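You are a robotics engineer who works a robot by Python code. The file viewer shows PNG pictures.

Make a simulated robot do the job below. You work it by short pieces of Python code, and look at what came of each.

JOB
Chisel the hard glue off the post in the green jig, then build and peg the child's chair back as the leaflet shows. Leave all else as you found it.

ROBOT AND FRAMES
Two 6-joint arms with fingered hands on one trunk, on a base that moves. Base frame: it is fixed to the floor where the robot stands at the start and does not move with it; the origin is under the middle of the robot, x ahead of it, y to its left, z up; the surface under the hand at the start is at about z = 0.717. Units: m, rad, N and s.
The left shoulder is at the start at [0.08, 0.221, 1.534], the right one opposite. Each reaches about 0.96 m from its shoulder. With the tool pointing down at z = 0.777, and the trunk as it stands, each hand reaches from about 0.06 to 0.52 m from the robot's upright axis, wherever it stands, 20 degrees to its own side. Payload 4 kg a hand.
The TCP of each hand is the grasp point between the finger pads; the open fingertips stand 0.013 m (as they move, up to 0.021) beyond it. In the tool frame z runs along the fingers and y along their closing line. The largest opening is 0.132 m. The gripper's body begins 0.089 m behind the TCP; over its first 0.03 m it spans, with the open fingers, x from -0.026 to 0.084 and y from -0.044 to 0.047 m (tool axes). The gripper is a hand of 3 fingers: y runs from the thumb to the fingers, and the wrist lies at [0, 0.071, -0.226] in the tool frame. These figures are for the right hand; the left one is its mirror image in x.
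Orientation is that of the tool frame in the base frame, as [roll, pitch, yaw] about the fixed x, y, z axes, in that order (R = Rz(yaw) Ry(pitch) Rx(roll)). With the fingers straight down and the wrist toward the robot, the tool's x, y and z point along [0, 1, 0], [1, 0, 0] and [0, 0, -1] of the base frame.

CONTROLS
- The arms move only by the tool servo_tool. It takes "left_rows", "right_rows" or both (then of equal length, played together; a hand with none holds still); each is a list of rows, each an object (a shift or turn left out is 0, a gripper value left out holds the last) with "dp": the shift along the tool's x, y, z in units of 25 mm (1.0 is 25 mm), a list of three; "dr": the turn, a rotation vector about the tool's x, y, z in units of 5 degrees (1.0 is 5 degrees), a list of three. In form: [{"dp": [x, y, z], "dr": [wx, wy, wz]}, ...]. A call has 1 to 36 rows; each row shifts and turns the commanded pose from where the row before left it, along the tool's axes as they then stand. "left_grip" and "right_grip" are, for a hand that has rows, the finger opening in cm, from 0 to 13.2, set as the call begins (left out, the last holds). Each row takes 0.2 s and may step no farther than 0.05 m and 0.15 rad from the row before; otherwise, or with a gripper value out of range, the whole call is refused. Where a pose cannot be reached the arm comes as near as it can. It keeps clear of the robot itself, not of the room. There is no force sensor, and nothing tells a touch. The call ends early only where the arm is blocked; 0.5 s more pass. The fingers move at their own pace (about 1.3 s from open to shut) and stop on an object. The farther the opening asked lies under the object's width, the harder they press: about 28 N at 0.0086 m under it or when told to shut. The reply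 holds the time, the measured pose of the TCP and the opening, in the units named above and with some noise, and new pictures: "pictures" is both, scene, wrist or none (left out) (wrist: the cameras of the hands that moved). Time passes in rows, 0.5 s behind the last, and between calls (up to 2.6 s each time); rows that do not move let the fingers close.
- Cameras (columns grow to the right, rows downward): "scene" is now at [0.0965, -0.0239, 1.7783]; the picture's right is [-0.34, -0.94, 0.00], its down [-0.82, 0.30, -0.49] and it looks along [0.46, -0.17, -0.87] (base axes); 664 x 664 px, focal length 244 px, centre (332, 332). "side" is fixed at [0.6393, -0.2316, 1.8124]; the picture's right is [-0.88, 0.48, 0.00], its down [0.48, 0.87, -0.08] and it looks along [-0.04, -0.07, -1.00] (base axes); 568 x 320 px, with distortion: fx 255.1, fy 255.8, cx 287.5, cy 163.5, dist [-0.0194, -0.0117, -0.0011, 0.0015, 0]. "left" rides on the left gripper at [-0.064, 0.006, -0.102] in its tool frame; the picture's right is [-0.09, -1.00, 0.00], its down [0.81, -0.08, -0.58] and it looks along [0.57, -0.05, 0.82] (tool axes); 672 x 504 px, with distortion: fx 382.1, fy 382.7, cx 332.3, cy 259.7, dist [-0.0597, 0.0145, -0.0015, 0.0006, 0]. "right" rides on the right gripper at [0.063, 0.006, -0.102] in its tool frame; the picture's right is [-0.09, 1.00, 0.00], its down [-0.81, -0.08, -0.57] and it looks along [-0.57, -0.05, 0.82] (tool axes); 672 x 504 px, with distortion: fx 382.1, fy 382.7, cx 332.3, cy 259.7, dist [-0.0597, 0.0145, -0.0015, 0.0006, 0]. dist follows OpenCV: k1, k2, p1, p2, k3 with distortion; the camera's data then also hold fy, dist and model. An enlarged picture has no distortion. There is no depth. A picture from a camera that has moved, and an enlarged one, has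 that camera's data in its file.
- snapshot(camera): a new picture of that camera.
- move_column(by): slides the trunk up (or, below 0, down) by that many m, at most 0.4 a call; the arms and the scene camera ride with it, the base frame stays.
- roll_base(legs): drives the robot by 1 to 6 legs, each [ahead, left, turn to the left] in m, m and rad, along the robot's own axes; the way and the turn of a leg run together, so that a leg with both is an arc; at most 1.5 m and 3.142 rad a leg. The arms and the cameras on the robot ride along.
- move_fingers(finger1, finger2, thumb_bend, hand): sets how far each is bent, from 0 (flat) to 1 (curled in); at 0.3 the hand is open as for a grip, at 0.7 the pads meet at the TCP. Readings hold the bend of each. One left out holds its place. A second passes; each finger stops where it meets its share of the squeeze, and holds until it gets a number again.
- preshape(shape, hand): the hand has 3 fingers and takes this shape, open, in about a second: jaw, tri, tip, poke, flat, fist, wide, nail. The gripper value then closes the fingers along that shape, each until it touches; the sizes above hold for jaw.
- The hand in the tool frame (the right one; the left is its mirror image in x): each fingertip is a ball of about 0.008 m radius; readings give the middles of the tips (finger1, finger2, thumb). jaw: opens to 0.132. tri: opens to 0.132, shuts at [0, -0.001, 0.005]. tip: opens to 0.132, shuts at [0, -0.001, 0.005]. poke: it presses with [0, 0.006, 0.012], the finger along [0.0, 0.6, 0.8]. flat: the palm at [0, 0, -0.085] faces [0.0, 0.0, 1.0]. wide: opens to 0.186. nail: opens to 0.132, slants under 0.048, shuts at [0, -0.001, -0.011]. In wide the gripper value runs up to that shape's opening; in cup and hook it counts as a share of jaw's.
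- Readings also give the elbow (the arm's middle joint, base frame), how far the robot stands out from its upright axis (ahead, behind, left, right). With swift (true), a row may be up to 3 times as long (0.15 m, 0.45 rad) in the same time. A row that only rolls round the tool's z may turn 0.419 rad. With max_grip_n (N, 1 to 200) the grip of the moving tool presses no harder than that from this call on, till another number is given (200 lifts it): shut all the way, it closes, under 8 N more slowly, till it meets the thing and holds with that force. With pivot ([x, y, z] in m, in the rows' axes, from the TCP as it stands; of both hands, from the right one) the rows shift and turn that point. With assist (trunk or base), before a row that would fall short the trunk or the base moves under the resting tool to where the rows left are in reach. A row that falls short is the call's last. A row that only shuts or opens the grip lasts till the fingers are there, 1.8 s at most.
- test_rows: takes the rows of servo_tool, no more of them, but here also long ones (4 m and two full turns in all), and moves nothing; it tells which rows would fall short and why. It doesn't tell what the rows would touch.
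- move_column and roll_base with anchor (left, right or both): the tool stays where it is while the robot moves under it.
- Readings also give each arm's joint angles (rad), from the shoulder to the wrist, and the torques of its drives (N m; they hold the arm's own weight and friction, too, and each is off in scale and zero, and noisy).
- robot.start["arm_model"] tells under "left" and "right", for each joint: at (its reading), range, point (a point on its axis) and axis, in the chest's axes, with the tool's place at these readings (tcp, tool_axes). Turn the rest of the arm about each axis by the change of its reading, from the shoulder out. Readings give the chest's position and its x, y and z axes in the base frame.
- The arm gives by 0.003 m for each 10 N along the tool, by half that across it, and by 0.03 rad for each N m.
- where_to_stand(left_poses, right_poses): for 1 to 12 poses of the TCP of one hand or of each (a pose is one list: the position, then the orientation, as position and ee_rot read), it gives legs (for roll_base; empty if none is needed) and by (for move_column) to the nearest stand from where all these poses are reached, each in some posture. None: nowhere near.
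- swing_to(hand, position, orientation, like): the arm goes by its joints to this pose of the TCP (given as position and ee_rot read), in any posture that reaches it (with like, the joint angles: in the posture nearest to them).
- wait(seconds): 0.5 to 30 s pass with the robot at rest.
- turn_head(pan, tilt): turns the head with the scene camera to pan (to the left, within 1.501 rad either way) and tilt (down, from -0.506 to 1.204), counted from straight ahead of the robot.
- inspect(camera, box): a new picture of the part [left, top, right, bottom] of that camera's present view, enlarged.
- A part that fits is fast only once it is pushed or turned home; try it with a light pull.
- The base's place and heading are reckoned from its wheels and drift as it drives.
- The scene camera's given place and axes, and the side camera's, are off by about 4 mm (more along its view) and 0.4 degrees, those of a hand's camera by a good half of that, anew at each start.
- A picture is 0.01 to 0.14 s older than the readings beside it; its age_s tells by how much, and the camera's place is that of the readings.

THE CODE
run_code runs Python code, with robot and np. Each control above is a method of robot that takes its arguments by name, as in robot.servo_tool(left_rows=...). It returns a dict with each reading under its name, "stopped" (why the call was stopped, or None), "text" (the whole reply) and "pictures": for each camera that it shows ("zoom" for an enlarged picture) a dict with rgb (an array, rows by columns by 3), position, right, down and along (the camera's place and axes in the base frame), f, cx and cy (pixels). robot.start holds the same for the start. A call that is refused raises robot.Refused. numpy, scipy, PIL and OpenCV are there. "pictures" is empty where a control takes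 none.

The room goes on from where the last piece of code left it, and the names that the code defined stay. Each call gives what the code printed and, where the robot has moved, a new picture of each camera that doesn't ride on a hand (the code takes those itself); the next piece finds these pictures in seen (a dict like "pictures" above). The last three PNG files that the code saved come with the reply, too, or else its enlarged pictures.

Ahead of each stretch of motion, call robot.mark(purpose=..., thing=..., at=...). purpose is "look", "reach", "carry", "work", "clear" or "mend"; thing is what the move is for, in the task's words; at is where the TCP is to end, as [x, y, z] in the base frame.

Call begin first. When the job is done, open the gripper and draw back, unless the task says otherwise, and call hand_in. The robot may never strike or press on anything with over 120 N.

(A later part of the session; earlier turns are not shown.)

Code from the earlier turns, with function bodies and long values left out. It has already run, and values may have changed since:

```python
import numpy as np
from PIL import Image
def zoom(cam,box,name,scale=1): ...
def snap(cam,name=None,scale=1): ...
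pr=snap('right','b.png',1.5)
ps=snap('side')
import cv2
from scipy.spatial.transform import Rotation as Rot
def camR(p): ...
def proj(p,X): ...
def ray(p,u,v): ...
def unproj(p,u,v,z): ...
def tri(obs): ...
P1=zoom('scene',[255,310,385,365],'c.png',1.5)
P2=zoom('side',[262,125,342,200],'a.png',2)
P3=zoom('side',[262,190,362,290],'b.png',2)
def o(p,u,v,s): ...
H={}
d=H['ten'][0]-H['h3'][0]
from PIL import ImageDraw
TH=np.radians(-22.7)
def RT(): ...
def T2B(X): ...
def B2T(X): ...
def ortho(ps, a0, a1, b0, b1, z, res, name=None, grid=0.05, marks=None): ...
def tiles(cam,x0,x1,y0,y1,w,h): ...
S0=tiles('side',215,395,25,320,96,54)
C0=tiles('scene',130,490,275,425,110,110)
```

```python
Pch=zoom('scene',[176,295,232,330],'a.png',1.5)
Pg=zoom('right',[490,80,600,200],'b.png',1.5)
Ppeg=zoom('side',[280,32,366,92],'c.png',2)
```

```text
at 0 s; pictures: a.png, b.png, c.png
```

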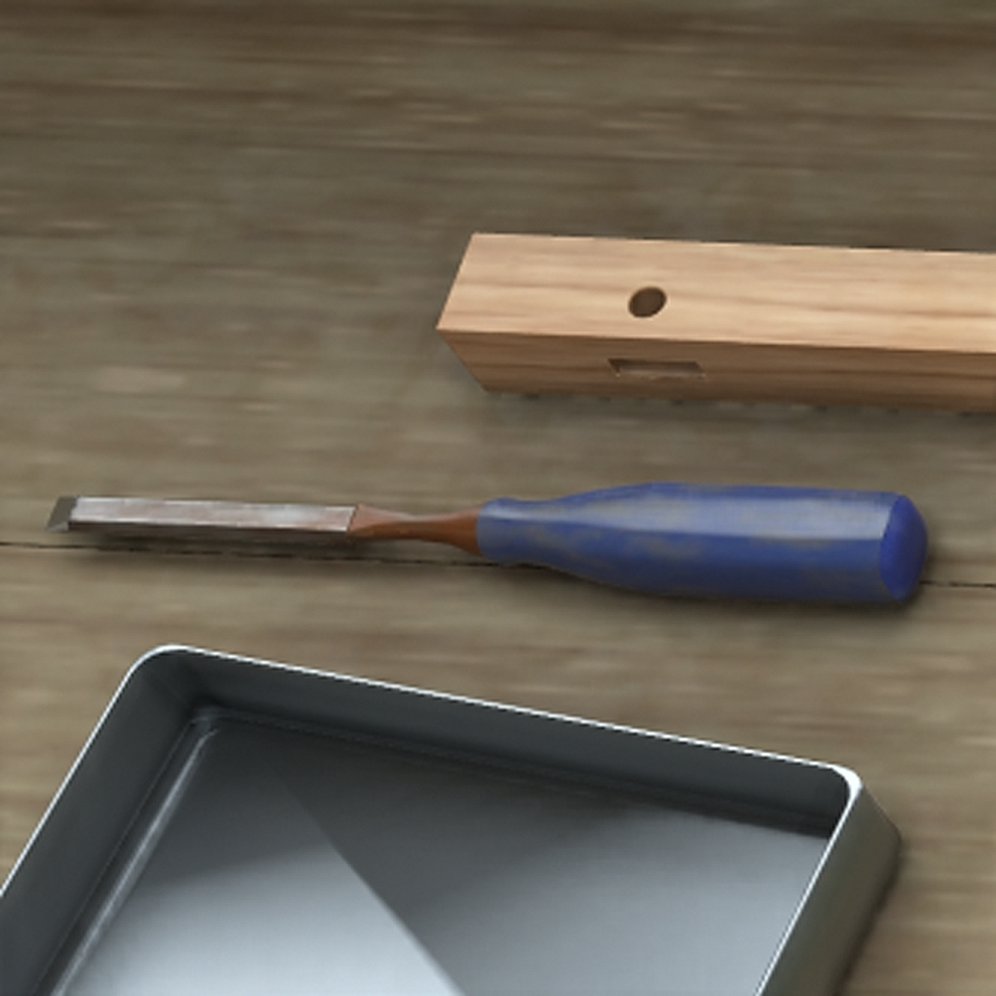

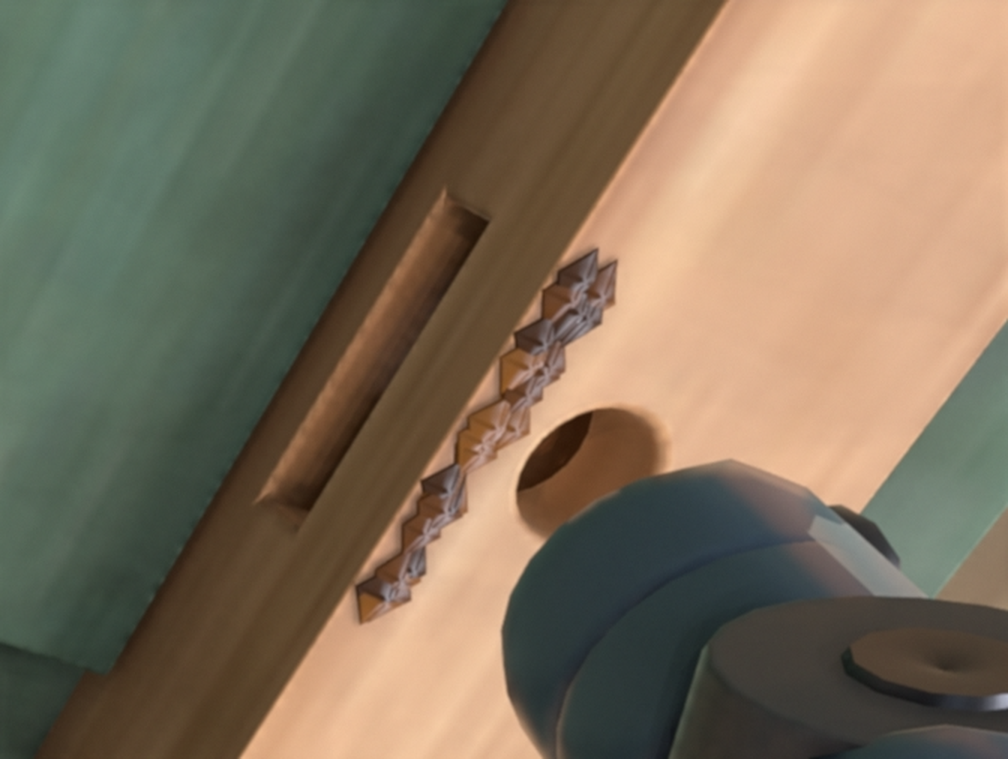

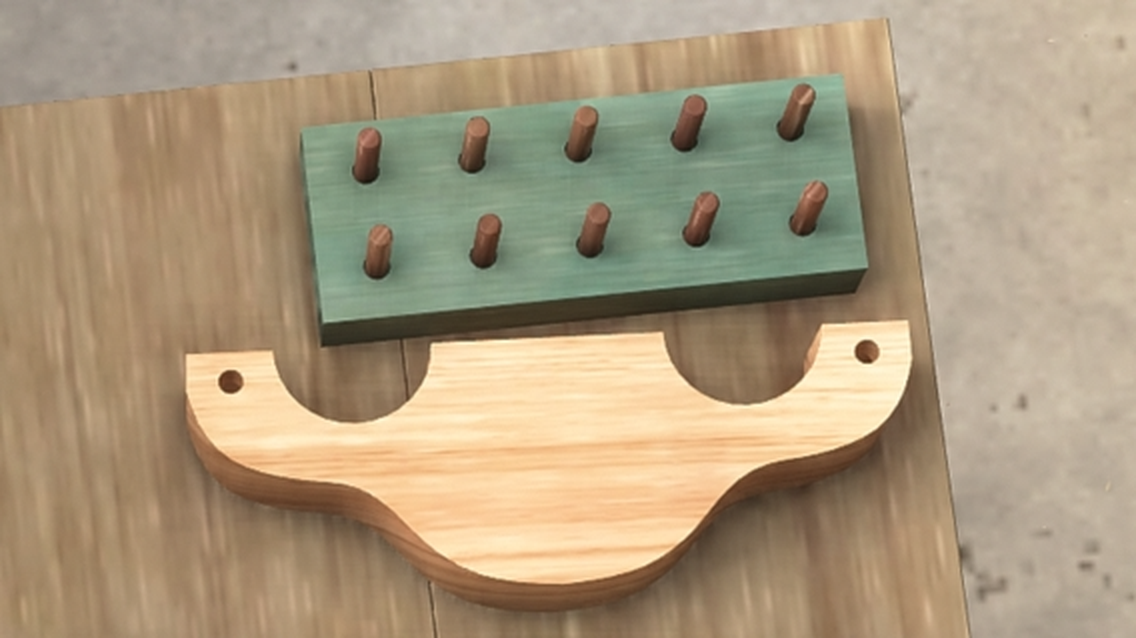

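```python
from scipy.optimize import least_squares
AM=robot.start['arm_model']
IDX=[0,1,3,4,5,6]
def rodr(ax,t):
    K=np.array([[0,-ax[2],ax[1]],[ax[2],0,-ax[0]],[-ax[1],ax[0],0]])
    return np.eye(3)+np.sin(t)*K+(1-np.cos(t))*K@K
def orth(R):
    u,s,vt=np.linalg.svd(R); return u@vt
MOD={}
for h in ('left','right'):
    m=AM[h]
    MOD[h]=dict(at=np.array(m['at'])[IDX],rng=np.array(m['range'])[IDX],pt=np.array(m['point'])[IDX],
      ax=np.array([np.array(m['axis'][i])/np.linalg.norm(m['axis'][i]) for i in IDX]),tcp=np.array(m['tcp']),R=orth(np.array(m['tool_axes']).T))
def fk(h,q,full=False):
    m=MOD[h]; R=np.eye(3); t=np.zeros(3); P=[];A=[]
    for i in range(6):
        P.append(R@m['pt'][i]+t); A.append(R@m['ax'][i])
        Ri=rodr(m['ax'][i],q[i]-m['at'][i]); ti=m['pt'][i]-Ri@m['pt'][i]
        t=R@ti+t; R=R@Ri
    p=R@m['tcp']+t; Rt=R@m['R']
    if full: return p,Rt,np.array(P),np.array(A)
    return p,Rt
def logR(R): return Rot.from_matrix(R).as_rotvec()
def ik(h,p,R,q0,it=60):
    m=MOD[h]; q=np.array(q0,float)
    for k in range(it):
        pc,Rc,P,A=fk(h,q,True)
        e=np.r_[p-pc,0.3*logR(R@Rc.T)]
        if np.linalg.norm(e)<1e-5: break
        J=np.r_[np.cross(A,pc-P).T,0.3*A.T]
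        dq=J.T@np.linalg.solve(J@J.T+1e-4*np.eye(6),e)
        n=np.abs(dq).max()
        if n>0.4: dq*=0.4/n
        q=np.clip(q+dq,m['rng'][:,0],m['rng'][:,1])
    return q,np.linalg.norm(e)
def margin(h,q):
    r=MOD[h]['rng']; return np.minimum(q-r[:,0],r[:,1]-q)
rng_=np.random.default_rng(0)
def ik_all(h,p,R,n=14):
    m=MOD[h]; sols=[]
    for k in range(n):
        q0=rng_.uniform(m['rng'][:,0],m['rng'][:,1])*0.8
        q0[0]=rng_.uniform(-.5,.5); q0[1]=rng_.uniform(0,1); q0[2]=rng_.uniform(0.7,1.8)
        q,e=ik(h,p,R,q0,40)
        if e<1e-3 and not any(np.abs(q-s).max()<0.05 for s in sols): sols.append(q)
    return sols
def Rz(t): return rodr(np.array([0,0,1.]),t)
def Ry(t): return rodr(np.array([0,1.,0]),t)
def Rx(t): return rodr(np.array([1.,0,0]),t)
RD=np.array([[0,1,0],[1,0,0],[0,0,-1.]]).T   # tool down, y ahead
def Rdown(deg): return Rz(np.radians(deg))@RD
for h in ('left','right'):
    print(h,fk(h,MOD[h]['at'],True))
# reach map: chest frame, tool down, for yaw of tool y
import time
t0=time.time()
for dz in (-0.78,-0.62,-0.5):
  print('dz',dz)
  for x in (0.35,0.5,0.65,0.8):
    s=''
    for yaw in range(-180,180,30):
        so=ik_all('left',np.array([x,0.2,dz]),Rdown(yaw),6)
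        s+=' %d:%s'%(yaw,('%.2f'%max(margin('left',q).min() for q in so)) if so else '----')
    print(x,s)
print(time.time()-t0)
```

```text
left (array([ 0.407 ,  0.0645, -0.7019]), array([[ 0.    ,  1.    ,  0.0036],
       [ 1.    ,  0.    , -0.0007],
       [-0.0007,  0.0036, -1.    ]]), array([[ 0.0764,  0.2219,  0.1038],
       [ 0.0766,  0.2219,  0.0002],
       [ 0.1749,  0.1833, -0.3617],
       [ 0.2661,  0.1475, -0.4234],
       [ 0.4769,  0.0647, -0.476 ],
       [ 0.4321,  0.0646, -0.5298]]), array([[-0.0022,  0.0007,  1.    ],
       [-0.3657, -0.9307, -0.0002],
       [-0.3657, -0.9307, -0.0002],
       [-0.9066,  0.3562,  0.2263],
       [-0.2993, -0.9208,  0.2501],
       [ 0.6401,  0.0006,  0.7683]]))
right (array([ 0.4374, -0.3546, -0.7016]), array([[ 0.0001,  1.    ,  0.0034],
       [ 1.    , -0.0001, -0.0006],
       [-0.0006,  0.0034, -1.    ]]), array([[ 0.0764, -0.2197,  0.1041],
       [ 0.0766, -0.2198,  0.0005],
       [ 0.2003, -0.2585, -0.3534],
       [ 0.2924, -0.2873, -0.4176],
       [ 0.5073, -0.3545, -0.4757],
       [ 0.4625, -0.3545, -0.5295]]), array([[ 0.0022, -0.0007, -1.    ],
       [-0.2984, -0.9544,  0.    ],
       [-0.2984, -0.9544,  0.    ],
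       [ 0.9241, -0.2889, -0.2501],
       [-0.242 , -0.949 ,  0.2022],
       [-0.6402, -0.0004, -0.7682]]))
dz -0.78
0.35  -180:0.10 -150:0.86 -120:0.50 -90:0.57 -60:0.35 -30:0.22 0:0.18 30:0.25 60:0.40 90:0.66 120:0.91 150:0.84
0.5  -180:---- -150:0.44 -120:0.84 -90:0.61 -60:---- -30:---- 0:---- 30:---- 60:0.22 90:0.67 120:0.87 150:0.87
0.65  -180:---- -150:---- -120:---- -90:---- -60:---- -30:---- 0:---- 30:---- 60:---- 90:---- 120:---- 150:----
0.8  -180:---- -150:---- -120:---- -90:---- -60:---- -30:---- 0:---- 30:---- 60:---- 90:---- 120:---- 150:----
dz -0.62
0.35  -180:0.00 -150:0.56 -120:0.54 -90:0.19 -60:---- -30:---- 0:---- 30:---- 60:---- 90:0.29 120:0.60 150:0.55
0.5  -180:---- -150:0.64 -120:0.60 -90:0.28 -60:0.01 -30:---- 0:---- 30:---- 60:0.06 90:0.34 120:0.66 150:0.52
0.65  -180:---- -150:0.66 -120:0.77 -90:0.52 -60:---- -30:---- 0:---- 30:---- 60:---- 90:0.55 120:0.81 150:0.57
0.8  -180:---- -150:---- -120:---- -90:---- -60:---- -30:---- 0:---- 30:---- 60:---- 90:---- 120:---- 150:----
dz -0.5
0.35  -180:---- -150:0.20 -120:0.26 -90:---- -60:---- -30:---- 0:---- 30:---- 60:---- 90:0.02 120:0.27 150:0.21
0.5  -180:---- -150:0.48 -120:0.32 -90:0.02 -60:---- -30:---- 0:---- 30:---- 60:---- 90:0.08 120:0.35 150:0.38
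0.65  -180:---- -150:0.50 -120:0.48 -90:0.21 -60:---- -30:---- 0:---- 30:---- 60:0.00 90:0.25 120:0.52 150:0.42
0.8  -180:---- -150:0.32 -120:---- -90:---- -60:---- -30:---- 0:---- 30:---- 60:---- 90:---- 120:---- 150:0.39
15.511012554168701
at 0 s; pictures: none, as the robot has not moved
```

```python
def sub1(ax,u,v):
    u=u-ax*(ax@u); v=v-ax*(ax@v); return np.arctan2(ax@np.cross(u,v),u@v)
def wrap(t): return (t+np.pi)%(2*np.pi)-np.pi
def aik(h,p,R):
    m=MOD[h]; S=m['pt'][1]; E=m['pt'][2]; W0=m['pt'][4]; ax=m['ax']; at=m['at']
    wt=m['R'].T@(W0-m['tcp']); W=p+R@wt
    u=E-S; v=W0-E; L1=np.linalg.norm(u); L2=np.linalg.norm(v); d=np.linalg.norm(W-S)
    c=(d*d-L1*L1-L2*L2)/(2*L1*L2)
    if abs(c)>1: return []
    d3=np.arccos(c)-sub1(ax[2],u,v)
    R3=rodr(ax[2],d3); w=u+R3@v
    d1=sub1(ax[0],W0-S,W-S); R1=rodr(ax[0],d1)
    d2=sub1(ax[1],w,R1.T@(W-S)); Ra=R1@rodr(ax[1],d2)@R3
    Rw=Ra.T@R@m['R'].T
    t=Rw@ax[5]; a4,a5=ax[3],ax[4]; k=a4@a5
    al=(k*(a5@ax[5])-a4@t)/(k*k-1); be=(k*(a4@t)-a5@ax[5])/(k*k-1)
    cr=np.cross(a4,a5); g2=(1-al*al-be*be-2*al*be*k)/(cr@cr)
    if g2<0: g2=0
    out=[]
    for sg in (1,-1):
        z=al*a4+be*a5+sg*np.sqrt(g2)*cr
        d5=sub1(a5,ax[5],z); d4=sub1(a4,z,t)
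        R6=(rodr(a4,d4)@rodr(a5,d5)).T@Rw
        n=np.cross(ax[5],[0,1,0.3]); d6=sub1(ax[5],n,R6@n)
        out.append(wrap(at+np.array([d1,d2,d3,d4,d5,d6])))
    return out
print(aik('left',*fk('left',MOD['left']['at'])),MOD['left']['at'])
print(aik('right',*fk('right',np.array([.1,.5,1,.4,-1,2]))))
ortho([ps],-0.4,1.15,-0.9,0.9,0.70,0.0015,'a.png',grid=0.1)
ortho([ps],-0.5,0.6,-0.7,0.7,0.25,0.0015,'b.png',grid=0.1)
sc=snap('scene')
ortho([sc],0.1,1.3,-0.9,1.6,0.70,0.002,'c.png',grid=0.1);
```

```text
[array([-0.3744,  0.1806,  1.1594,  0.2599, -1.9892,  0.4002]), array([-0.3744,  0.1806,  1.1594, -2.8817,  1.9891, -2.7413])] [-0.3744  0.1806  1.1594  0.2599 -1.9891  0.4002]
[array([ 0.0999,  0.5   ,  1.    ,  0.4   , -1.    ,  2.0001]), array([ 0.0999,  0.5   ,  1.    , -2.7416,  0.9999, -1.1415])]
at 0 s; pictures: a.png, b.png, c.png
```

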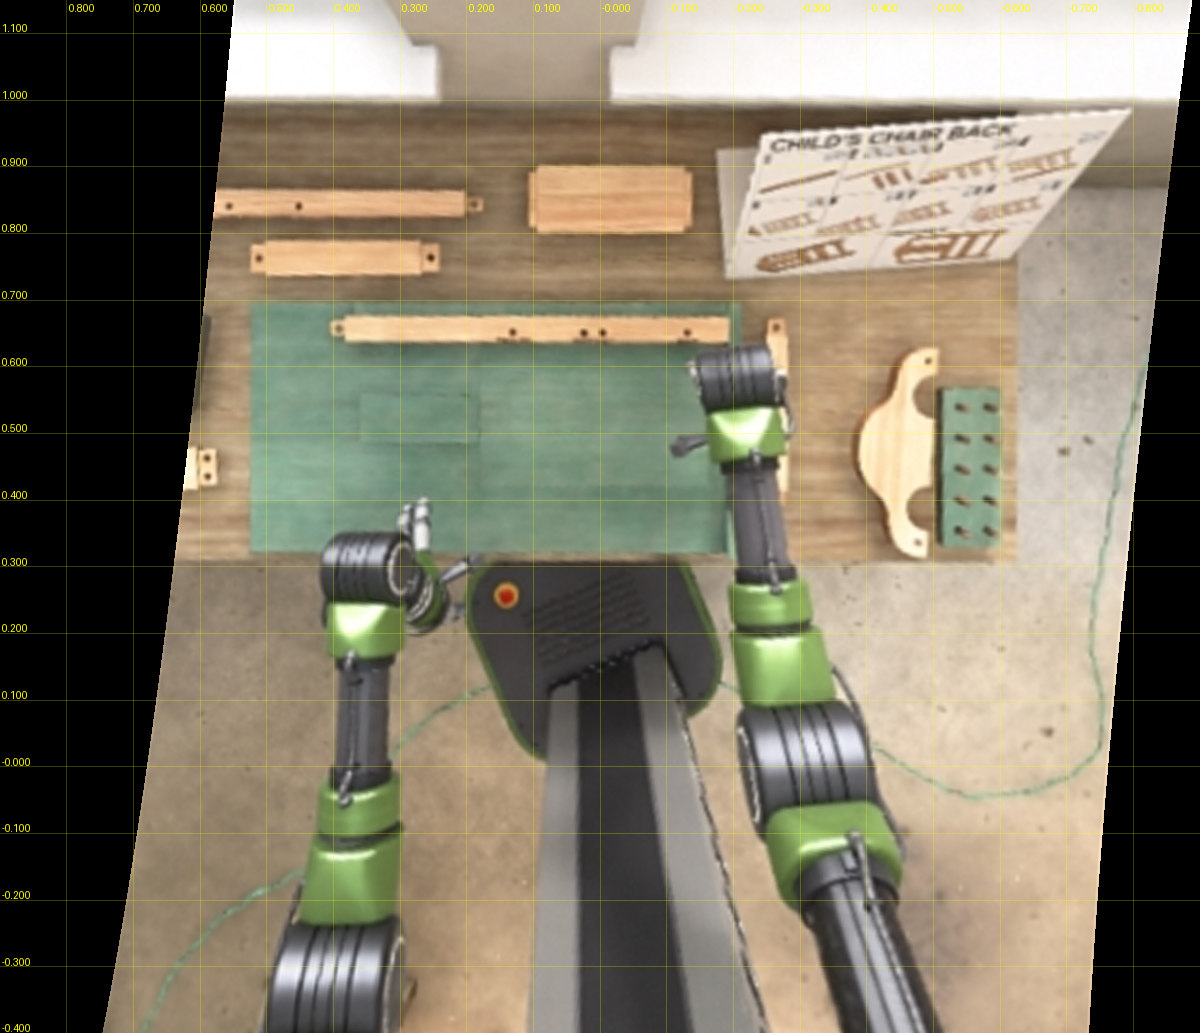

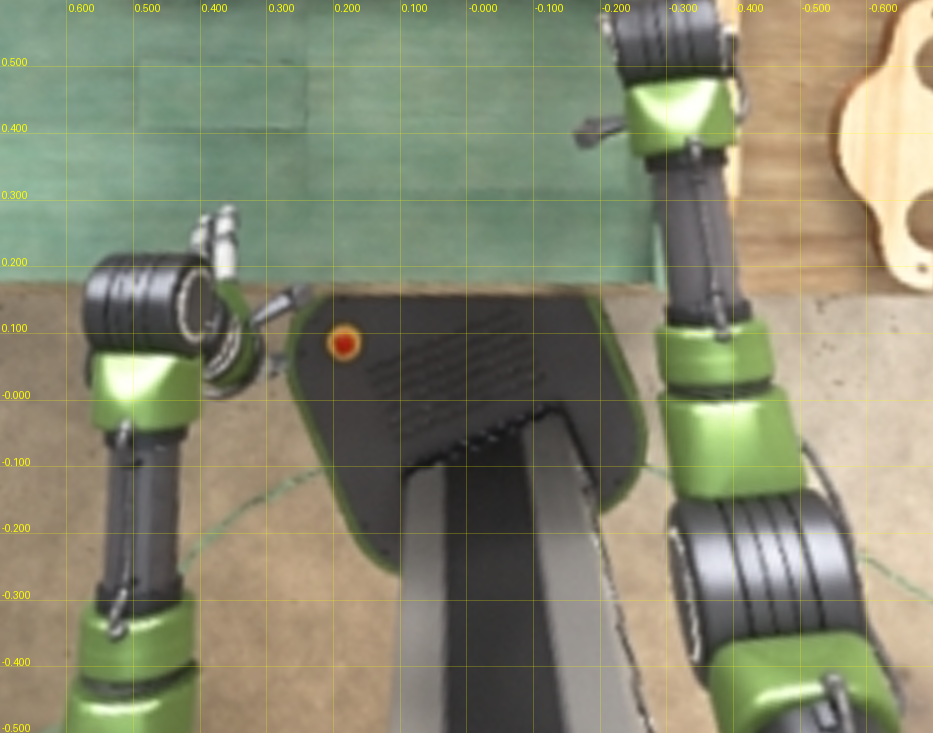

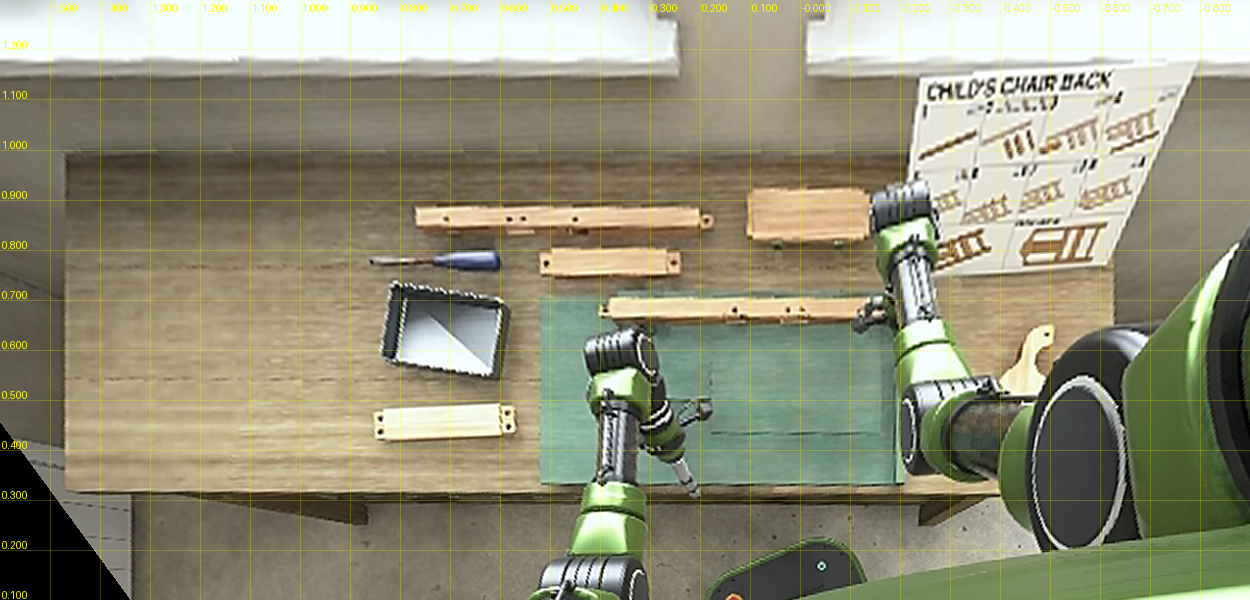

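```python
def Rtool(psi,pitch=0,roll=0):
    # table frame; pitch>0: fingers lean toward tool +x ; roll>0: about tool x
    return Rdown(psi)@Ry(np.radians(pitch))@Rx(np.radians(roll))
def chk(h,poses,stand,verbose=False):
    # poses in table frame, stand=(a,b,heading_deg,zchest); follows the q5<0 branch
    Rc=Rz(np.radians(stand[2])); pc=np.array([stand[0],stand[1],stand[3]])
    out=[]
    for p,R in poses:
        s=aik(h,Rc.T@(np.array(p)-pc),Rc.T@R)
        if not s: out.append(None); continue
        q=min(s,key=lambda q:q[4]); out.append(q)
    mm=[(-1 if q is None else min(margin(h,q).min(),(q[2]-0.45),abs(q[4])-0.2)) for q in out]
    if verbose:
        for q,m_ in zip(out,mm): print(None if q is None else np.round(q,2),round(m_,2))
    return min(mm),out
res=[]
for g in (10,20,30):
  poses=[((0.755,0.64,0.722),Rtool(0,g)),((0.755,0.64,0.80),Rtool(0,g))]+[((0.64,b,0.815),Rtool(180,g-20)) for b in (0.36,0.25,0.12,0.02)]
  for a0 in (0.1,0.15,0.2,0.24):
    for b0 in np.arange(0.05,0.45,0.04):
      for z in (1.26,1.3,1.34,1.38,1.42):
        m_,qs=chk('left',poses,(a0,b0,0,z))
        if m_>0 and len({np.sign(q[5]) for q in qs[2:]})==1: res.append((round(m_,3),g,a0,round(b0,2),z))
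res.sort(reverse=True); print(res[:25])
print([r for r in res if r[2]<=0.2][:12]); print([r for r in res if r[1]<=20][:12])
```

```text
[]
[]
[]
at 0 s; pictures: none, as the robot has not moved
```

```python
g=20
poses=[((0.755,0.64,0.722),Rtool(0,g)),((0.755,0.64,0.80),Rtool(0,g))]+[((0.64,b,0.815),Rtool(180,g-20)) for b in (0.36,0.25,0.12,0.02)]
print(Rtool(0,20))
for st in [(0.2,0.2,0,1.34),(0.24,0.2,0,1.36),(0.24,0.25,0,1.36),(0.2,0.0,0,1.3)]:
    print(st); chk('left',poses,st,True)
```

```text
[[ 0.      1.      0.    ]
 [ 0.9397  0.      0.342 ]
 [ 0.342   0.     -0.9397]]
(0.2, 0.2, 0, 1.34)
[ 0.25  0.6   0.72 -0.46 -1.95 -0.16] 0.06
[ 0.25  0.53  1.07 -0.54 -2.19 -0.31] -0.19
[-0.21 -0.2   2.1  -0.14 -1.22 -2.93] 0.07
[-0.53 -0.09  2.   -0.34 -1.3  -2.62] 0.38
[-0.8   0.12  1.76 -0.49 -1.38 -2.37] 0.63
[-0.94  0.32  1.48 -0.56 -1.38 -2.21] 0.62
(0.24, 0.2, 0, 1.36)
[ 0.27  0.46  0.9  -0.48 -1.97 -0.19] 0.04
[ 0.27  0.41  1.21 -0.55 -2.2  -0.34] -0.19
[-0.24 -0.32  2.14 -0.17 -1.15 -2.89] 0.12
[-0.6  -0.19  2.04 -0.39 -1.26 -2.54] 0.47
[-0.87  0.04  1.79 -0.53 -1.37 -2.29] 0.63
[-1.01  0.26  1.52 -0.58 -1.39 -2.14] 0.61
(0.24, 0.25, 0, 1.36)
[ 0.18  0.42  0.97 -0.43 -2.03 -0.11] -0.03
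[ 0.18  0.38  1.26 -0.5  -2.26 -0.25] -0.25
[-0.42 -0.27  2.1  -0.28 -1.19 -2.71] 0.3
[-0.72 -0.11  1.96 -0.45 -1.31 -2.42] 0.58
[-0.95  0.14  1.67 -0.56 -1.39 -2.21] 0.61
[-1.06  0.38  1.35 -0.61 -1.38 -2.07] 0.63
(0.2, 0.0, 0, 1.3)
None -1
[ 0.56  0.87  0.6  -0.64 -1.91 -0.5 ] 0.1
[ 0.44 -0.1   2.13  0.28 -1.39  2.74] 0.26
[ 0.1  -0.18  2.21  0.06 -1.33  3.05] -0.05
[-0.34 -0.14  2.17 -0.22 -1.36 -2.84] 0.17
[-0.6  -0.02  2.04 -0.38 -1.43 -2.6 ] 0.4
at 0 s; pictures: none, as the robot has not moved
```

```python
res=[]
for g in (15,25,35):
 for skew in (0,10):
  pick=[((0.755,0.64,0.722),Rtool(180,-g)),((0.755,0.64,0.80),Rtool(180,-g))]
  work=[((0.64-0.18*np.sin(np.radians(skew)),b,z),Rtool(skew,-(g-20))) for b,z in ((0.36,0.84),(0.36,0.815),(0.25,0.815),(0.12,0.815),(0.02,0.815),(0.02,0.84))]
  for a0 in (0.12,0.16,0.2,0.24):
    for b0 in np.arange(0.45,0.95,0.05):
      for z in (1.42,1.46,1.5,1.534,1.57):
        m1,qs=chk('right',pick,(a0,b0,0,z)); m2,qs=chk('right',work,(a0,b0,0,z))
        res.append((round(min(m1,m2),3),round(m1,2),round(m2,2),g,skew,a0,round(float(b0),2),z))
res=[tuple(float(x) for x in r) for r in res]
res.sort(reverse=True)
for f in (lambda r:True,lambda r:r[4]==0,lambda r:r[4]==0 and r[5]<=0.2,lambda r:r[4]==0 and r[3]<=25):
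    print([r for r in res if f(r)][:8])
res.sort(key=lambda r:-r[2])
print([r for r in res if r[4]==0 and r[5]<=0.2 and r[3]<=25][:8])
```

```text
[(-0.072, 0.07, -0.07, 35.0, 10.0, 0.24, 0.7, 1.5), (-0.106, 0.08, -0.11, 35.0, 10.0, 0.24, 0.75, 1.46), (-0.117, -0.12, -0.08, 25.0, 10.0, 0.24, 0.65, 1.534), (-0.126, 0.1, -0.13, 35.0, 10.0, 0.24, 0.8, 1.42), (-0.129, -0.11, -0.13, 35.0, 10.0, 0.24, 0.65, 1.5), (-0.136, -0.03, -0.14, 25.0, 10.0, 0.2, 0.65, 1.5), (-0.146, -0.13, -0.15, 25.0, 10.0, 0.24, 0.65, 1.5), (-0.163, -0.11, -0.16, 35.0, 0.0, 0.24, 0.65, 1.5)]
[(-0.163, -0.11, -0.16, 35.0, 0.0, 0.24, 0.65, 1.5), (-0.186, -0.0, -0.19, 15.0, 0.0, 0.24, 0.55, 1.5), (-0.189, -0.03, -0.19, 25.0, 0.0, 0.24, 0.6, 1.5), (-0.19, -0.0, -0.19, 35.0, 0.0, 0.24, 0.6, 1.5), (-0.191, -0.1, -0.19, 25.0, 0.0, 0.24, 0.55, 1.5), (-0.192, 0.11, -0.19, 15.0, 0.0, 0.24, 0.6, 1.5), (-0.235, -0.08, -0.23, 35.0, 0.0, 0.24, 0.7, 1.46), (-0.247, -0.05, -0.25, 25.0, 0.0, 0.16, 0.6, 1.46)]
[(-0.247, -0.05, -0.25, 25.0, 0.0, 0.16, 0.6, 1.46), (-0.257, -0.08, -0.26, 35.0, 0.0, 0.2, 0.65, 1.46), (-0.267, -0.02, -0.27, 25.0, 0.0, 0.2, 0.65, 1.46), (-0.282, 0.15, -0.28, 15.0, 0.0, 0.2, 0.55, 1.46), (-0.283, 0.07, -0.28, 35.0, 0.0, 0.2, 0.6, 1.46), (-0.285, 0.1, -0.28, 25.0, 0.0, 0.2, 0.6, 1.46), (-0.287, 0.04, -0.29, 25.0, 0.0, 0.2, 0.55, 1.46), (-0.288, 0.21, -0.29, 15.0, 0.0, 0.2, 0.6, 1.46)]
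[(-0.186, -0.0, -0.19, 15.0, 0.0, 0.24, 0.55, 1.5), (-0.189, -0.03, -0.19, 25.0, 0.0, 0.24, 0.6, 1.5), (-0.191, -0.1, -0.19, 25.0, 0.0, 0.24, 0.55, 1.5), (-0.192, 0.11, -0.19, 15.0, 0.0, 0.24, 0.6, 1.5), (-0.247, -0.05, -0.25, 25.0, 0.0, 0.16, 0.6, 1.46), (-0.267, -0.02, -0.27, 25.0, 0.0, 0.2, 0.65, 1.46), (-0.269, -0.17, -0.27, 25.0, 0.0, 0.24, 0.45, 1.46), (-0.282, 0.18, -0.28, 15.0, 0.0, 0.24, 0.5, 1.46)]
[(-1.0, -1.0, 0.09, 25.0, 0.0, 0.2, 0.45, 1.57), (-1.0, -1.0, 0.06, 25.0, 0.0, 0.16, 0.45, 1.534), (-1.0, -1.0, 0.0, 15.0, 0.0, 0.2, 0.45, 1.534), (-1.0, -1.0, -0.01, 25.0, 0.0, 0.2, 0.45, 1.534), (-1.0, -1.0, -0.01, 25.0, 0.0, 0.12, 0.45, 1.5), (-1.0, -1.0, -0.03, 15.0, 0.0, 0.2, 0.5, 1.534), (-1.0, -1.0, -0.04, 25.0, 0.0, 0.2, 0.5, 1.534), (-1.0, -1.0, -0.07, 25.0, 0.0, 0.16, 0.45, 1.5)]
at 0 s; pictures: none, as the robot has not moved
```

```python
print(Rtool(0,15,10)[:,2], Rtool(0,15,-10)[:,2])
res=[]
g=15
for roll in (0,-4):
  pick=[((0.753,0.655,0.720),Rtool(0,g,roll)),((0.745,0.655,0.76),Rtool(0,g,roll-8))]
  work=[((0.64,b,z),Rtool(180,g-19,roll)) for b,z in ((0.345,0.83),(0.345,0.81),(0.25,0.81),(0.12,0.81),(0.02,0.81),(0.02,0.83))]
  for a0 in (0.2,0.22,0.24,0.26):
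    for b0 in np.arange(0.1,0.3,0.02):
      for z in np.arange(1.3,1.46,0.01):
        m1,qs=chk('left',pick,(a0,b0,0,z)); m2,q2=chk('left',work,(a0,b0,0,z))
        if m2>0 and len({np.sign(q[5]) for q in q2})==1:
            res.append(tuple(round(float(x),3) for x in (min(m1,m2),m1,m2,roll,a0,b0,z)))
res.sort(reverse=True)
for f in (lambda r:True,lambda r:r[3]==0,lambda r:r[3]==0 and r[4]<=0.24,lambda r:r[3]==0 and r[4]<=0.22):
    print([r for r in res if f(r)][:6])
```

```text
[-0.1736  0.2549 -0.9513] [ 0.1736  0.2549 -0.9513]
[(0.218, 0.218, 0.25, -4.0, 0.26, 0.2, 1.43), (0.215, 0.215, 0.331, -4.0, 0.26, 0.22, 1.44), (0.214, 0.214, 0.46, -4.0, 0.26, 0.26, 1.45), (0.203, 0.203, 0.397, -4.0, 0.26, 0.24, 1.44), (0.194, 0.194, 0.334, -4.0, 0.26, 0.28, 1.45), (0.194, 0.194, 0.321, -4.0, 0.26, 0.22, 1.43)]
[(0.141, 0.141, 0.285, 0.0, 0.26, 0.2, 1.42), (0.137, 0.137, 0.194, 0.0, 0.26, 0.18, 1.41), (0.127, 0.127, 0.514, 0.0, 0.26, 0.26, 1.44), (0.125, 0.125, 0.439, 0.0, 0.26, 0.24, 1.43), (0.118, 0.118, 0.372, 0.0, 0.26, 0.22, 1.43), (0.117, 0.117, 0.359, 0.0, 0.26, 0.22, 1.42)]
[(0.106, 0.106, 0.31, 0.0, 0.24, 0.22, 1.41), (0.1, 0.1, 0.231, 0.0, 0.24, 0.2, 1.4), (0.096, 0.096, 0.148, 0.0, 0.24, 0.18, 1.39), (0.092, 0.092, 0.445, 0.0, 0.24, 0.26, 1.42), (0.083, 0.083, 0.374, 0.0, 0.24, 0.24, 1.41), (0.075, 0.075, 0.299, 0.0, 0.24, 0.22, 1.4)]
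[(0.068, 0.068, 0.257, 0.0, 0.22, 0.22, 1.39), (0.063, 0.063, 0.184, 0.0, 0.22, 0.2, 1.38), (0.06, 0.06, 0.108, 0.0, 0.22, 0.18, 1.37), (0.054, 0.054, 0.384, 0.0, 0.22, 0.26, 1.4), (0.045, 0.045, 0.317, 0.0, 0.22, 0.24, 1.39), (0.042, 0.042, 0.329, 0.0, 0.22, 0.24, 1.4)]
at 0 s; pictures: none, as the robot has not moved
```

```python
from scipy.spatial.transform import Slerp
ST=dict(robot.start); LOG=[]
OFF=np.zeros(3)     # table frame origin in the base frame
TH=np.radians(-22.75)
def T2B(X): return np.asarray(X,float)@RT().T+OFF
def B2T(X): return (np.asarray(X,float)-OFF)@RT()
def eul(r): return Rot.from_euler('xyz',r).as_matrix()
def meas(h,s=None):
    s=s or ST; return np.array(s[h+'_position'],float),eul(s[h+'_ee_rot'])
def measT(h,s=None):
    p,R=meas(h,s); return B2T(p),RT().T@R
CMD={h:meas(h) for h in ('left','right')}
def cmdT(h): return B2T(CMD[h][0]),RT().T@CMD[h][1]
def sync(*hs):
    for h in hs or ('left','right'): CMD[h]=meas(h)
def upd(r):
    for k,v in r.items():
        if k not in('pictures',): ST[k]=v
    LOG.append({k:v for k,v in r.items() if k!='pictures'})
    if r.get('stopped'): print('STOPPED',r['stopped'])
    return r
def ppr(R):
    # psi,pitch,roll of Rtool
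    e=Rot.from_matrix(RD.T@R).as_euler('ZYX',degrees=True); return np.array([-e[0],e[1],e[2]])
def show(*hs):
    for h in hs or ('left','right'):
        p,R=measT(h); pc,Rc=cmdT(h)
        print(h,'T',p,np.round(ppr(R),2),'w',ST[h+'_width'],'dev mm',np.round((p-pc)*1e3,1),'deg',np.round(np.degrees(logR(R@Rc.T)),2),'q',np.round(np.array(ST[h+'_joint angles'])[IDX],2))
    print(' t',ST['t'],'chestT',B2T(ST['chest position']),'hd',round(np.degrees(ST['robot x, y, heading'][2]-TH),2))
def dense(p0,R0,wps,blend):
    P=[np.array(p0,float)]+[np.array(w[0],float) for w in wps]; Rs=[R0]+[w[1] for w in wps]
    L=[max(np.linalg.norm(P[i+1]-P[i]),0.3*np.linalg.norm(logR(Rs[i+1]@Rs[i].T)),1e-6) for i in range(len(wps))]
    s=np.r_[0,np.cumsum(L)]; sl=Slerp(s,Rot.from_matrix(np.array(Rs))); P=np.array(P)
    def at(t): return np.array([np.interp(t,s,P[:,i]) for i in range(3)]),sl(min(max(t,0),s[-1])).as_matrix()
    ts=np.linspace(0,s[-1],max(40,int(s[-1]/0.002))); out=[]
    rb=[min(blend,L[i-1]*0.5,L[i]*0.5) for i in range(1,len(wps))]
    for t in ts:
        p,R=at(t)
        for i in range(1,len(wps)):
            r=rb[i-1]
            if abs(t-s[i])<r:
                u=(t-s[i]+r)/(2*r); pa,Ra=at(s[i]-r); pb,Rb=at(s[i]+r)
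                p=(1-u)**2*pa+2*u*(1-u)*P[i]+u*u*pb
                R=Rot.from_rotvec((1-u)**2*logR(Ra@Rs[i].T)+u*u*logR(Rb@Rs[i].T)).as_matrix()@Rs[i]
        out.append((p,R))
    return out
def traj(p0,R0,wps,v=0.04,w=0.13,blend=0.04,n=None,acc=0.4,vend=None):
    D=dense(p0,R0,wps,blend)
    c=np.r_[0,np.cumsum([max(np.linalg.norm(D[i+1][0]-D[i][0])/v,np.linalg.norm(logR(D[i+1][1]@D[i][1].T))/w,1e-9) for i in range(len(D)-1)])]
    N=max(1,int(np.ceil(c[-1])))
    while True:
        k=np.arange(N); wt=np.minimum(1,np.minimum((k+1)*acc,(N-k)*(vend or acc)))
        if wt.sum()>=c[-1] and (n is None or N>=n): break
        N+=1
    cs=np.cumsum(wt)/wt.sum()*c[-1]
    P=np.array([d[0] for d in D]); sl=Slerp(c,Rot.from_matrix(np.array([d[1] for d in D])))
    return [(np.array([np.interp(t,c,P[:,i]) for i in range(3)]),sl(min(t,c[-1])).as_matrix()) for t in cs]
def torows(p,R,poses):
    rows=[]
    for p1,R1 in poses:
        rows.append({'dp':[float(x) for x in R.T@(p1-p)/0.025],'dr':[float(x) for x in logR(R.T@R1)/np.radians(5)]}); p,R=p1,R1
    return rows
def chest():
    return np.array(ST['chest position']),orth(np.array(ST['chest axes']).T)
def ikpath(h,poses,verbose=True):
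    pc,Rc=chest(); q=np.array(ST[h+'_joint angles'])[IDX]; qs=[]; worst=9; jump=0
    for p,R in poses:
        s=aik(h,Rc.T@(p-pc),Rc.T@R)
        if not s: print('  unreachable at',B2T(p)); return None
        s=[q+wrap(x-q) for x in s]; q1=min(s,key=lambda x:np.abs(x-q).max())
        jump=max(jump,np.abs(q1-q).max()); q=q1; qs.append(q)
    qs=np.array(qs); mg=np.array([margin(h,x) for x in qs]).min(0)
    if verbose: print('  ',h,len(poses),'rows; margins',np.round(mg,2),'elbow min %.2f jump %.2f'%(qs[:,2].min(),jump),'end',np.round(qs[-1],2))
    return qs
def plan(left=None,right=None,**kw):
    W={h:w for h,w in (('left',left),('right',right)) if w}
    mk=lambda h,n=None: traj(*CMD[h],[(T2B(p),RT()@R) for p,R in W[h]],**{**kw,'n':max(n or 0,kw.get('n') or 0)})
    T={h:mk(h) for h in W}; N=max(len(t) for t in T.values())
    return {h:(T[h] if len(T[h])==N else mk(h,N)) for h in W}
def test(T):
    for h in T: ikpath(h,T[h])
    N=len(next(iter(T.values()))); 
    idx=list(range(N)) if N<=36 else sorted(set(np.linspace(0,N-1,36).astype(int)))
    r=robot.test_rows(**{h+'_rows':torows(*CMD[h],[T[h][i] for i in idx]) for h in T}); print('  test:',r['text'][:700])
def run(T,grip=None,**kw):
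    N=len(next(iter(T.values()))); r=None
    for i in range(0,N,36):
        a={h+'_rows':torows(*CMD[h],T[h][i:i+36]) for h in T}
        if grip and i==0:
            for h,g_ in grip.items(): a[h+'_grip']=g_
        r=upd(robot.servo_tool(**a,**kw))
        for h in T: CMD[h]=T[h][i:i+36][-1]
        if r.get('stopped'): print(r['text']); break
    return r
def go(left=None,right=None,grip=None,sk=None,**kw):
    T=plan(left,right,**kw)
    for h in T:
        qs=ikpath(h,T[h],False)
        if qs is None or min(margin(h,x).min() for x in qs)<-0.03: ikpath(h,T[h]); raise Exception('path out of range')
    return run(T,grip,**(sk or {}))
def mark(purpose,thing,atT): robot.mark(purpose=purpose,thing=thing,at=[float(x) for x in T2B(atT)])
# noise of the snapshots' pose
for i in range(4):
    p=snap('left'); print(p['position'],p['along'],p['right'])
print(robot.snapshot(camera='left').keys())
# first arm moves, given in the robot's own axes (= base frame now)
def fromB(p,R): return (B2T(p),RT().T@R)
T1=plan(left=[fromB([0.47,0.42,0.885],Rtool(0,15,-14))],right=[fromB([0.36,-0.42,0.97],Rtool(80,0,0))])
test(T1)
T1=plan(left=[fromB([0.47,0.42,0.885],Rtool(0,15,-14))],right=[fromB([0.40,-0.39,0.85],Rtool(45,0,0)),fromB([0.36,-0.42,0.97],Rtool(100,0,0))])
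test(T1)
```

```text
[ 0.4166 -0.0001  0.9307] [-0.054   0.5734 -0.8175] [-0.9957 -0.0925  0.0008]
[ 0.4166 -0.0001  0.9307] [-0.054   0.5734 -0.8175] [-0.9957 -0.0925  0.0008]
[ 0.4166 -0.0001  0.9307] [-0.054   0.5734 -0.8175] [-0.9957 -0.0925  0.0008]
[ 0.4166 -0.0001  0.9307] [-0.054   0.5734 -0.8175] [-0.9957 -0.0925  0.0008]
dict_keys(['stopped', 'text', 'taken', 'pictures'])
   left 13 rows; margins [ 1.52  1.23  1.13  2.47 -0.04  2.63] elbow min 1.17 jump 0.07 end [ 0.33  0.13  1.39 -0.39 -1.87 -0.32]
   right 13 rows; margins [1.45 0.99 0.61 2.16 0.   1.1 ] elbow min 1.09 jump 0.14 end [ 0.42 -0.16  1.95 -0.67 -1.59 -1.9 ]
  test: left hand would fall short: row 2, 3, 4 (row 2: joint 5 at its end (1 is at the shoulder); short by 0.008 m and 0.0 rad; another posture of the arm reaches the last pose; with assist the robot looks for a place from which the rows are in reach)
left fingertips at the last pose, as now bent (base frame): [[0.541, 0.406, 0.896], [0.541, 0.429, 0.902], [0.396, 0.426, 0.865]]
right fingertips at the last pose, as now bent (base frame): [[0.361, -0.345, 0.966], [0.384, -0.35, 0.966], [0.347, -0.494, 0.967]]
   left 16 rows; margins [ 1.51  1.23  1.13  2.47 -0.04  2.62] elbow min 1.16 jump 0.06 end [ 0.33  0.13  1.39 -0.39 -1.87 -0.32]
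   right 16 rows; margins [1.41 0.93 0.56 2.16 0.03 0.8 ] elbow min 1.07 jump 0.14 end [ 0.45 -0.22  2.01 -0.56 -1.36 -2.2 ]
  test: left hand would fall short: row 3, 4, 6 (row 3: joint 5 at its end (1 is at the shoulder); short by 0.018 m and 0.017 rad; another posture of the arm reaches the last pose; with assist the robot looks for a place from which the rows are in reach)
left fingertips at the last pose, as now bent (base frame): [[0.541, 0.406, 0.896], [0.54, 0.429, 0.902], [0.396, 0.426, 0.864]]
right fingertips at the last pose, as now bent (base frame): [[0.335, -0.349, 0.966], [0.359, -0.345, 0.966], [0.373, -0.494, 0.968]]
at 0 s; pictures: scene, side
```

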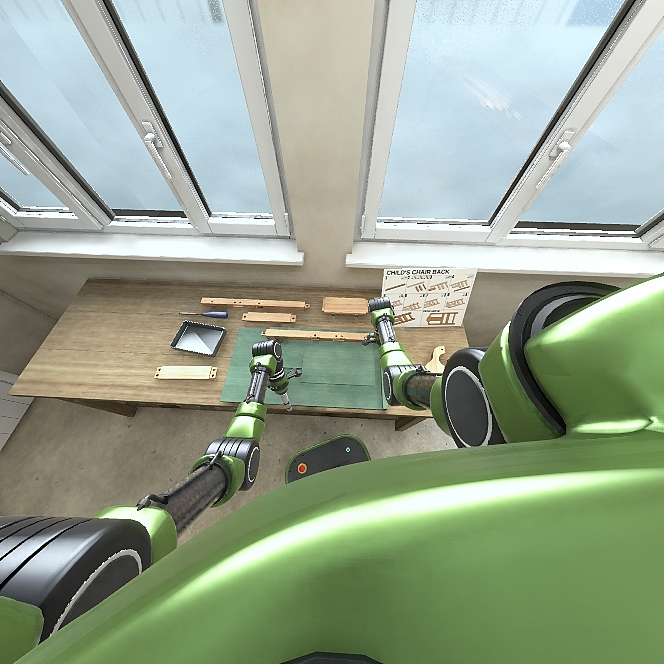

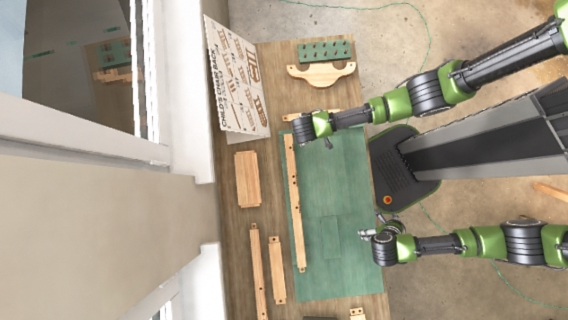

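```python
T1=plan(left=[fromB([0.42,0.16,0.845],Rtool(0,4,-9)),fromB([0.47,0.42,0.885],Rtool(0,15,-14))],right=[fromB([0.39,-0.40,0.86],Rtool(45,0,0)),fromB([0.30,-0.46,0.97],Rtool(90,0,0))],blend=0.08)
test(T1)
def legto(a,b,hd=0):
    x,y,th=ST['robot x, y, heading']; tgt=T2B([a,b,0])[:2]; dth=float(wrap(TH+np.radians(hd)-th))
    d=Rz(-th)[:2,:2]@(tgt-[x,y])
    if abs(dth)>1e-4:
        V=np.array([[np.sin(dth),-(1-np.cos(dth))],[1-np.cos(dth),np.sin(dth)]])/dth; d=np.linalg.solve(V,d)
    return [float(d[0]),float(d[1]),dth]
print(legto(0.245,0.22))
```

```text
left 14 rows; margins [1.51 1.17 1.11 2.47 0.01 2.62] elbow min 1.18 jump 0.08 end [ 0.33  0.13  1.39 -0.39 -1.87 -0.32]
   right 14 rows; margins [1.21 0.88 0.51 2.17 0.03 0.78] elbow min 1.08 jump 0.18 end [ 0.66 -0.28  2.05 -0.55 -1.34 -2.22]
  test: every row is in reach
left fingertips at the last pose, as now bent (base frame): [[0.541, 0.406, 0.896], [0.541, 0.429, 0.902], [0.396, 0.426, 0.864]]
right fingertips at the last pose, as now bent (base frame): [[0.288, -0.386, 0.966], [0.312, -0.386, 0.966], [0.3, -0.535, 0.967]]
[0.2839391604925626, 0.1669237378751849, -0.3990624048287099]
at 0 s; pictures: scene, side
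```

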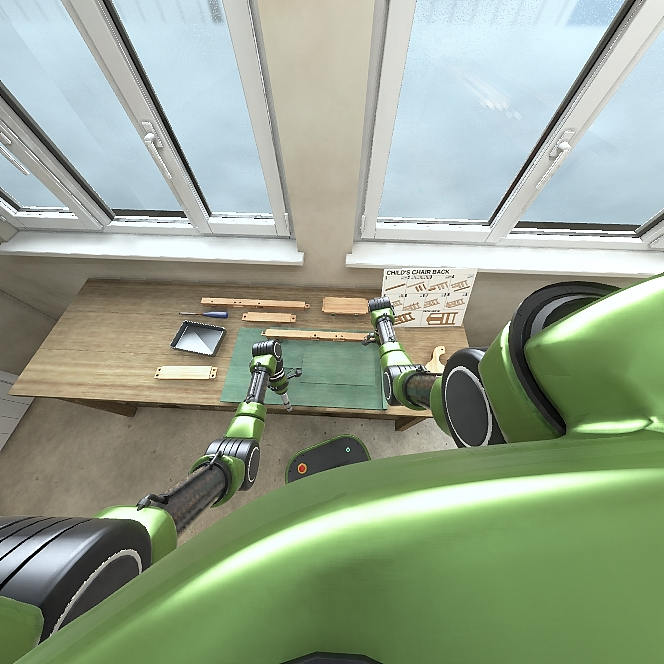

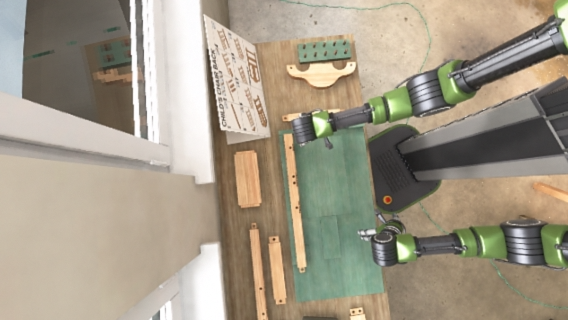

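```python
mark('reach','chisel',[0.753,0.655,0.72])
r=run(T1,grip={'left':6.0,'right':6.0}); show()
print(r['text'])
A1=dict(l=snap('left'),r=snap('right'),st=dict(ST))
S1=tiles('side',215,395,25,320,96,54)
C1=tiles('scene',130,490,275,425,110,110)
ortho(S1,0.30,0.98,-0.62,0.62,0.72,0.0008,'a.png')
Image.fromarray(np.hstack([A1['l']['rgb'],A1['r']['rgb']])).save('b.png')
```

```text
left T [0.2688 0.5688 0.8864] [ 22.76  15.13 -13.96] w 0.0592 dev mm [-2.3 -0.3  1.4] deg [0.1  0.09 0.02] q [ 0.33  0.12  1.41 -0.39 -1.88 -0.32]
right T [ 0.4546 -0.3075  0.97  ] [112.6   -0.29   0.15] w 0.0592 dev mm [0.  0.7 0. ] deg [-0.03 -0.32 -0.15] q [ 0.66 -0.28  2.06 -0.55 -1.34 -2.22]
 t 4.1 chestT [0.0028 0.0003 1.5324] hd 22.86
t: 4.1
left_position: [0.4678, 0.4206, 0.8864]
left_ee_rot: [2.898, -0.264, 1.571]
left_width: 0.0592
left_shape: jaw
left_bend: [0.52, 0.52, 0.52]
left_fingertips: [[-0.012, 0.0376, 0.0047], [0.0123, 0.0373, 0.005], [-0.0002, -0.0383, 0.0037]]
left_joint angles: [0.333, 0.124, 0.0, 1.408, -0.391, -1.88, -0.325]
left_joint torques: [0.31, 8.08, 0.6, 9.81, -0.34, -0.22, 0.13]
left_elbow: [0.1571, 0.2495, 1.1651]
right_position: [0.3003, -0.4594, 0.97]
right_ee_rot: [-3.139, 0.005, 3.139]
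right_width: 0.0592
right_shape: jaw
right_bend: [0.52, 0.52, 0.52]
right_fingertips: [[0.0121, 0.0373, 0.0049], [-0.0125, 0.0374, 0.0052], [-0.0007, -0.0388, 0.0041]]
right_joint angles: [0.656, -0.284, 0.0, 2.061, -0.552, -1.335, -2.215]
right_joint torques: [0.47, 3.36, -1.35, 8.5, -0.41, 0.45, 0.07]
right_elbow: [0.0243, -0.1782, 1.1637]
left joints allow a turn about the tool's z of: [2.443, -3.316]
right joints allow a turn about the tool's z of: [1.047, -0.524]
trunk travel left (down, up): [-0.786, 0.054]
robot x, y, heading: [0.0019, 0.0009, 0.002]
stands out: [0.544, 0.29, 0.442, 0.532]
chest position: [0.0027, -0.0008, 1.5324]
chest axes: [[1.0, 0.0, -0.0015], [0.0, 1.0, -0.0001], [0.0015, 0.0001, 1.0]]
head pan, tilt: [-0.349, 1.059]
at 4 s; pictures: scene, side, a.png, b.png
```

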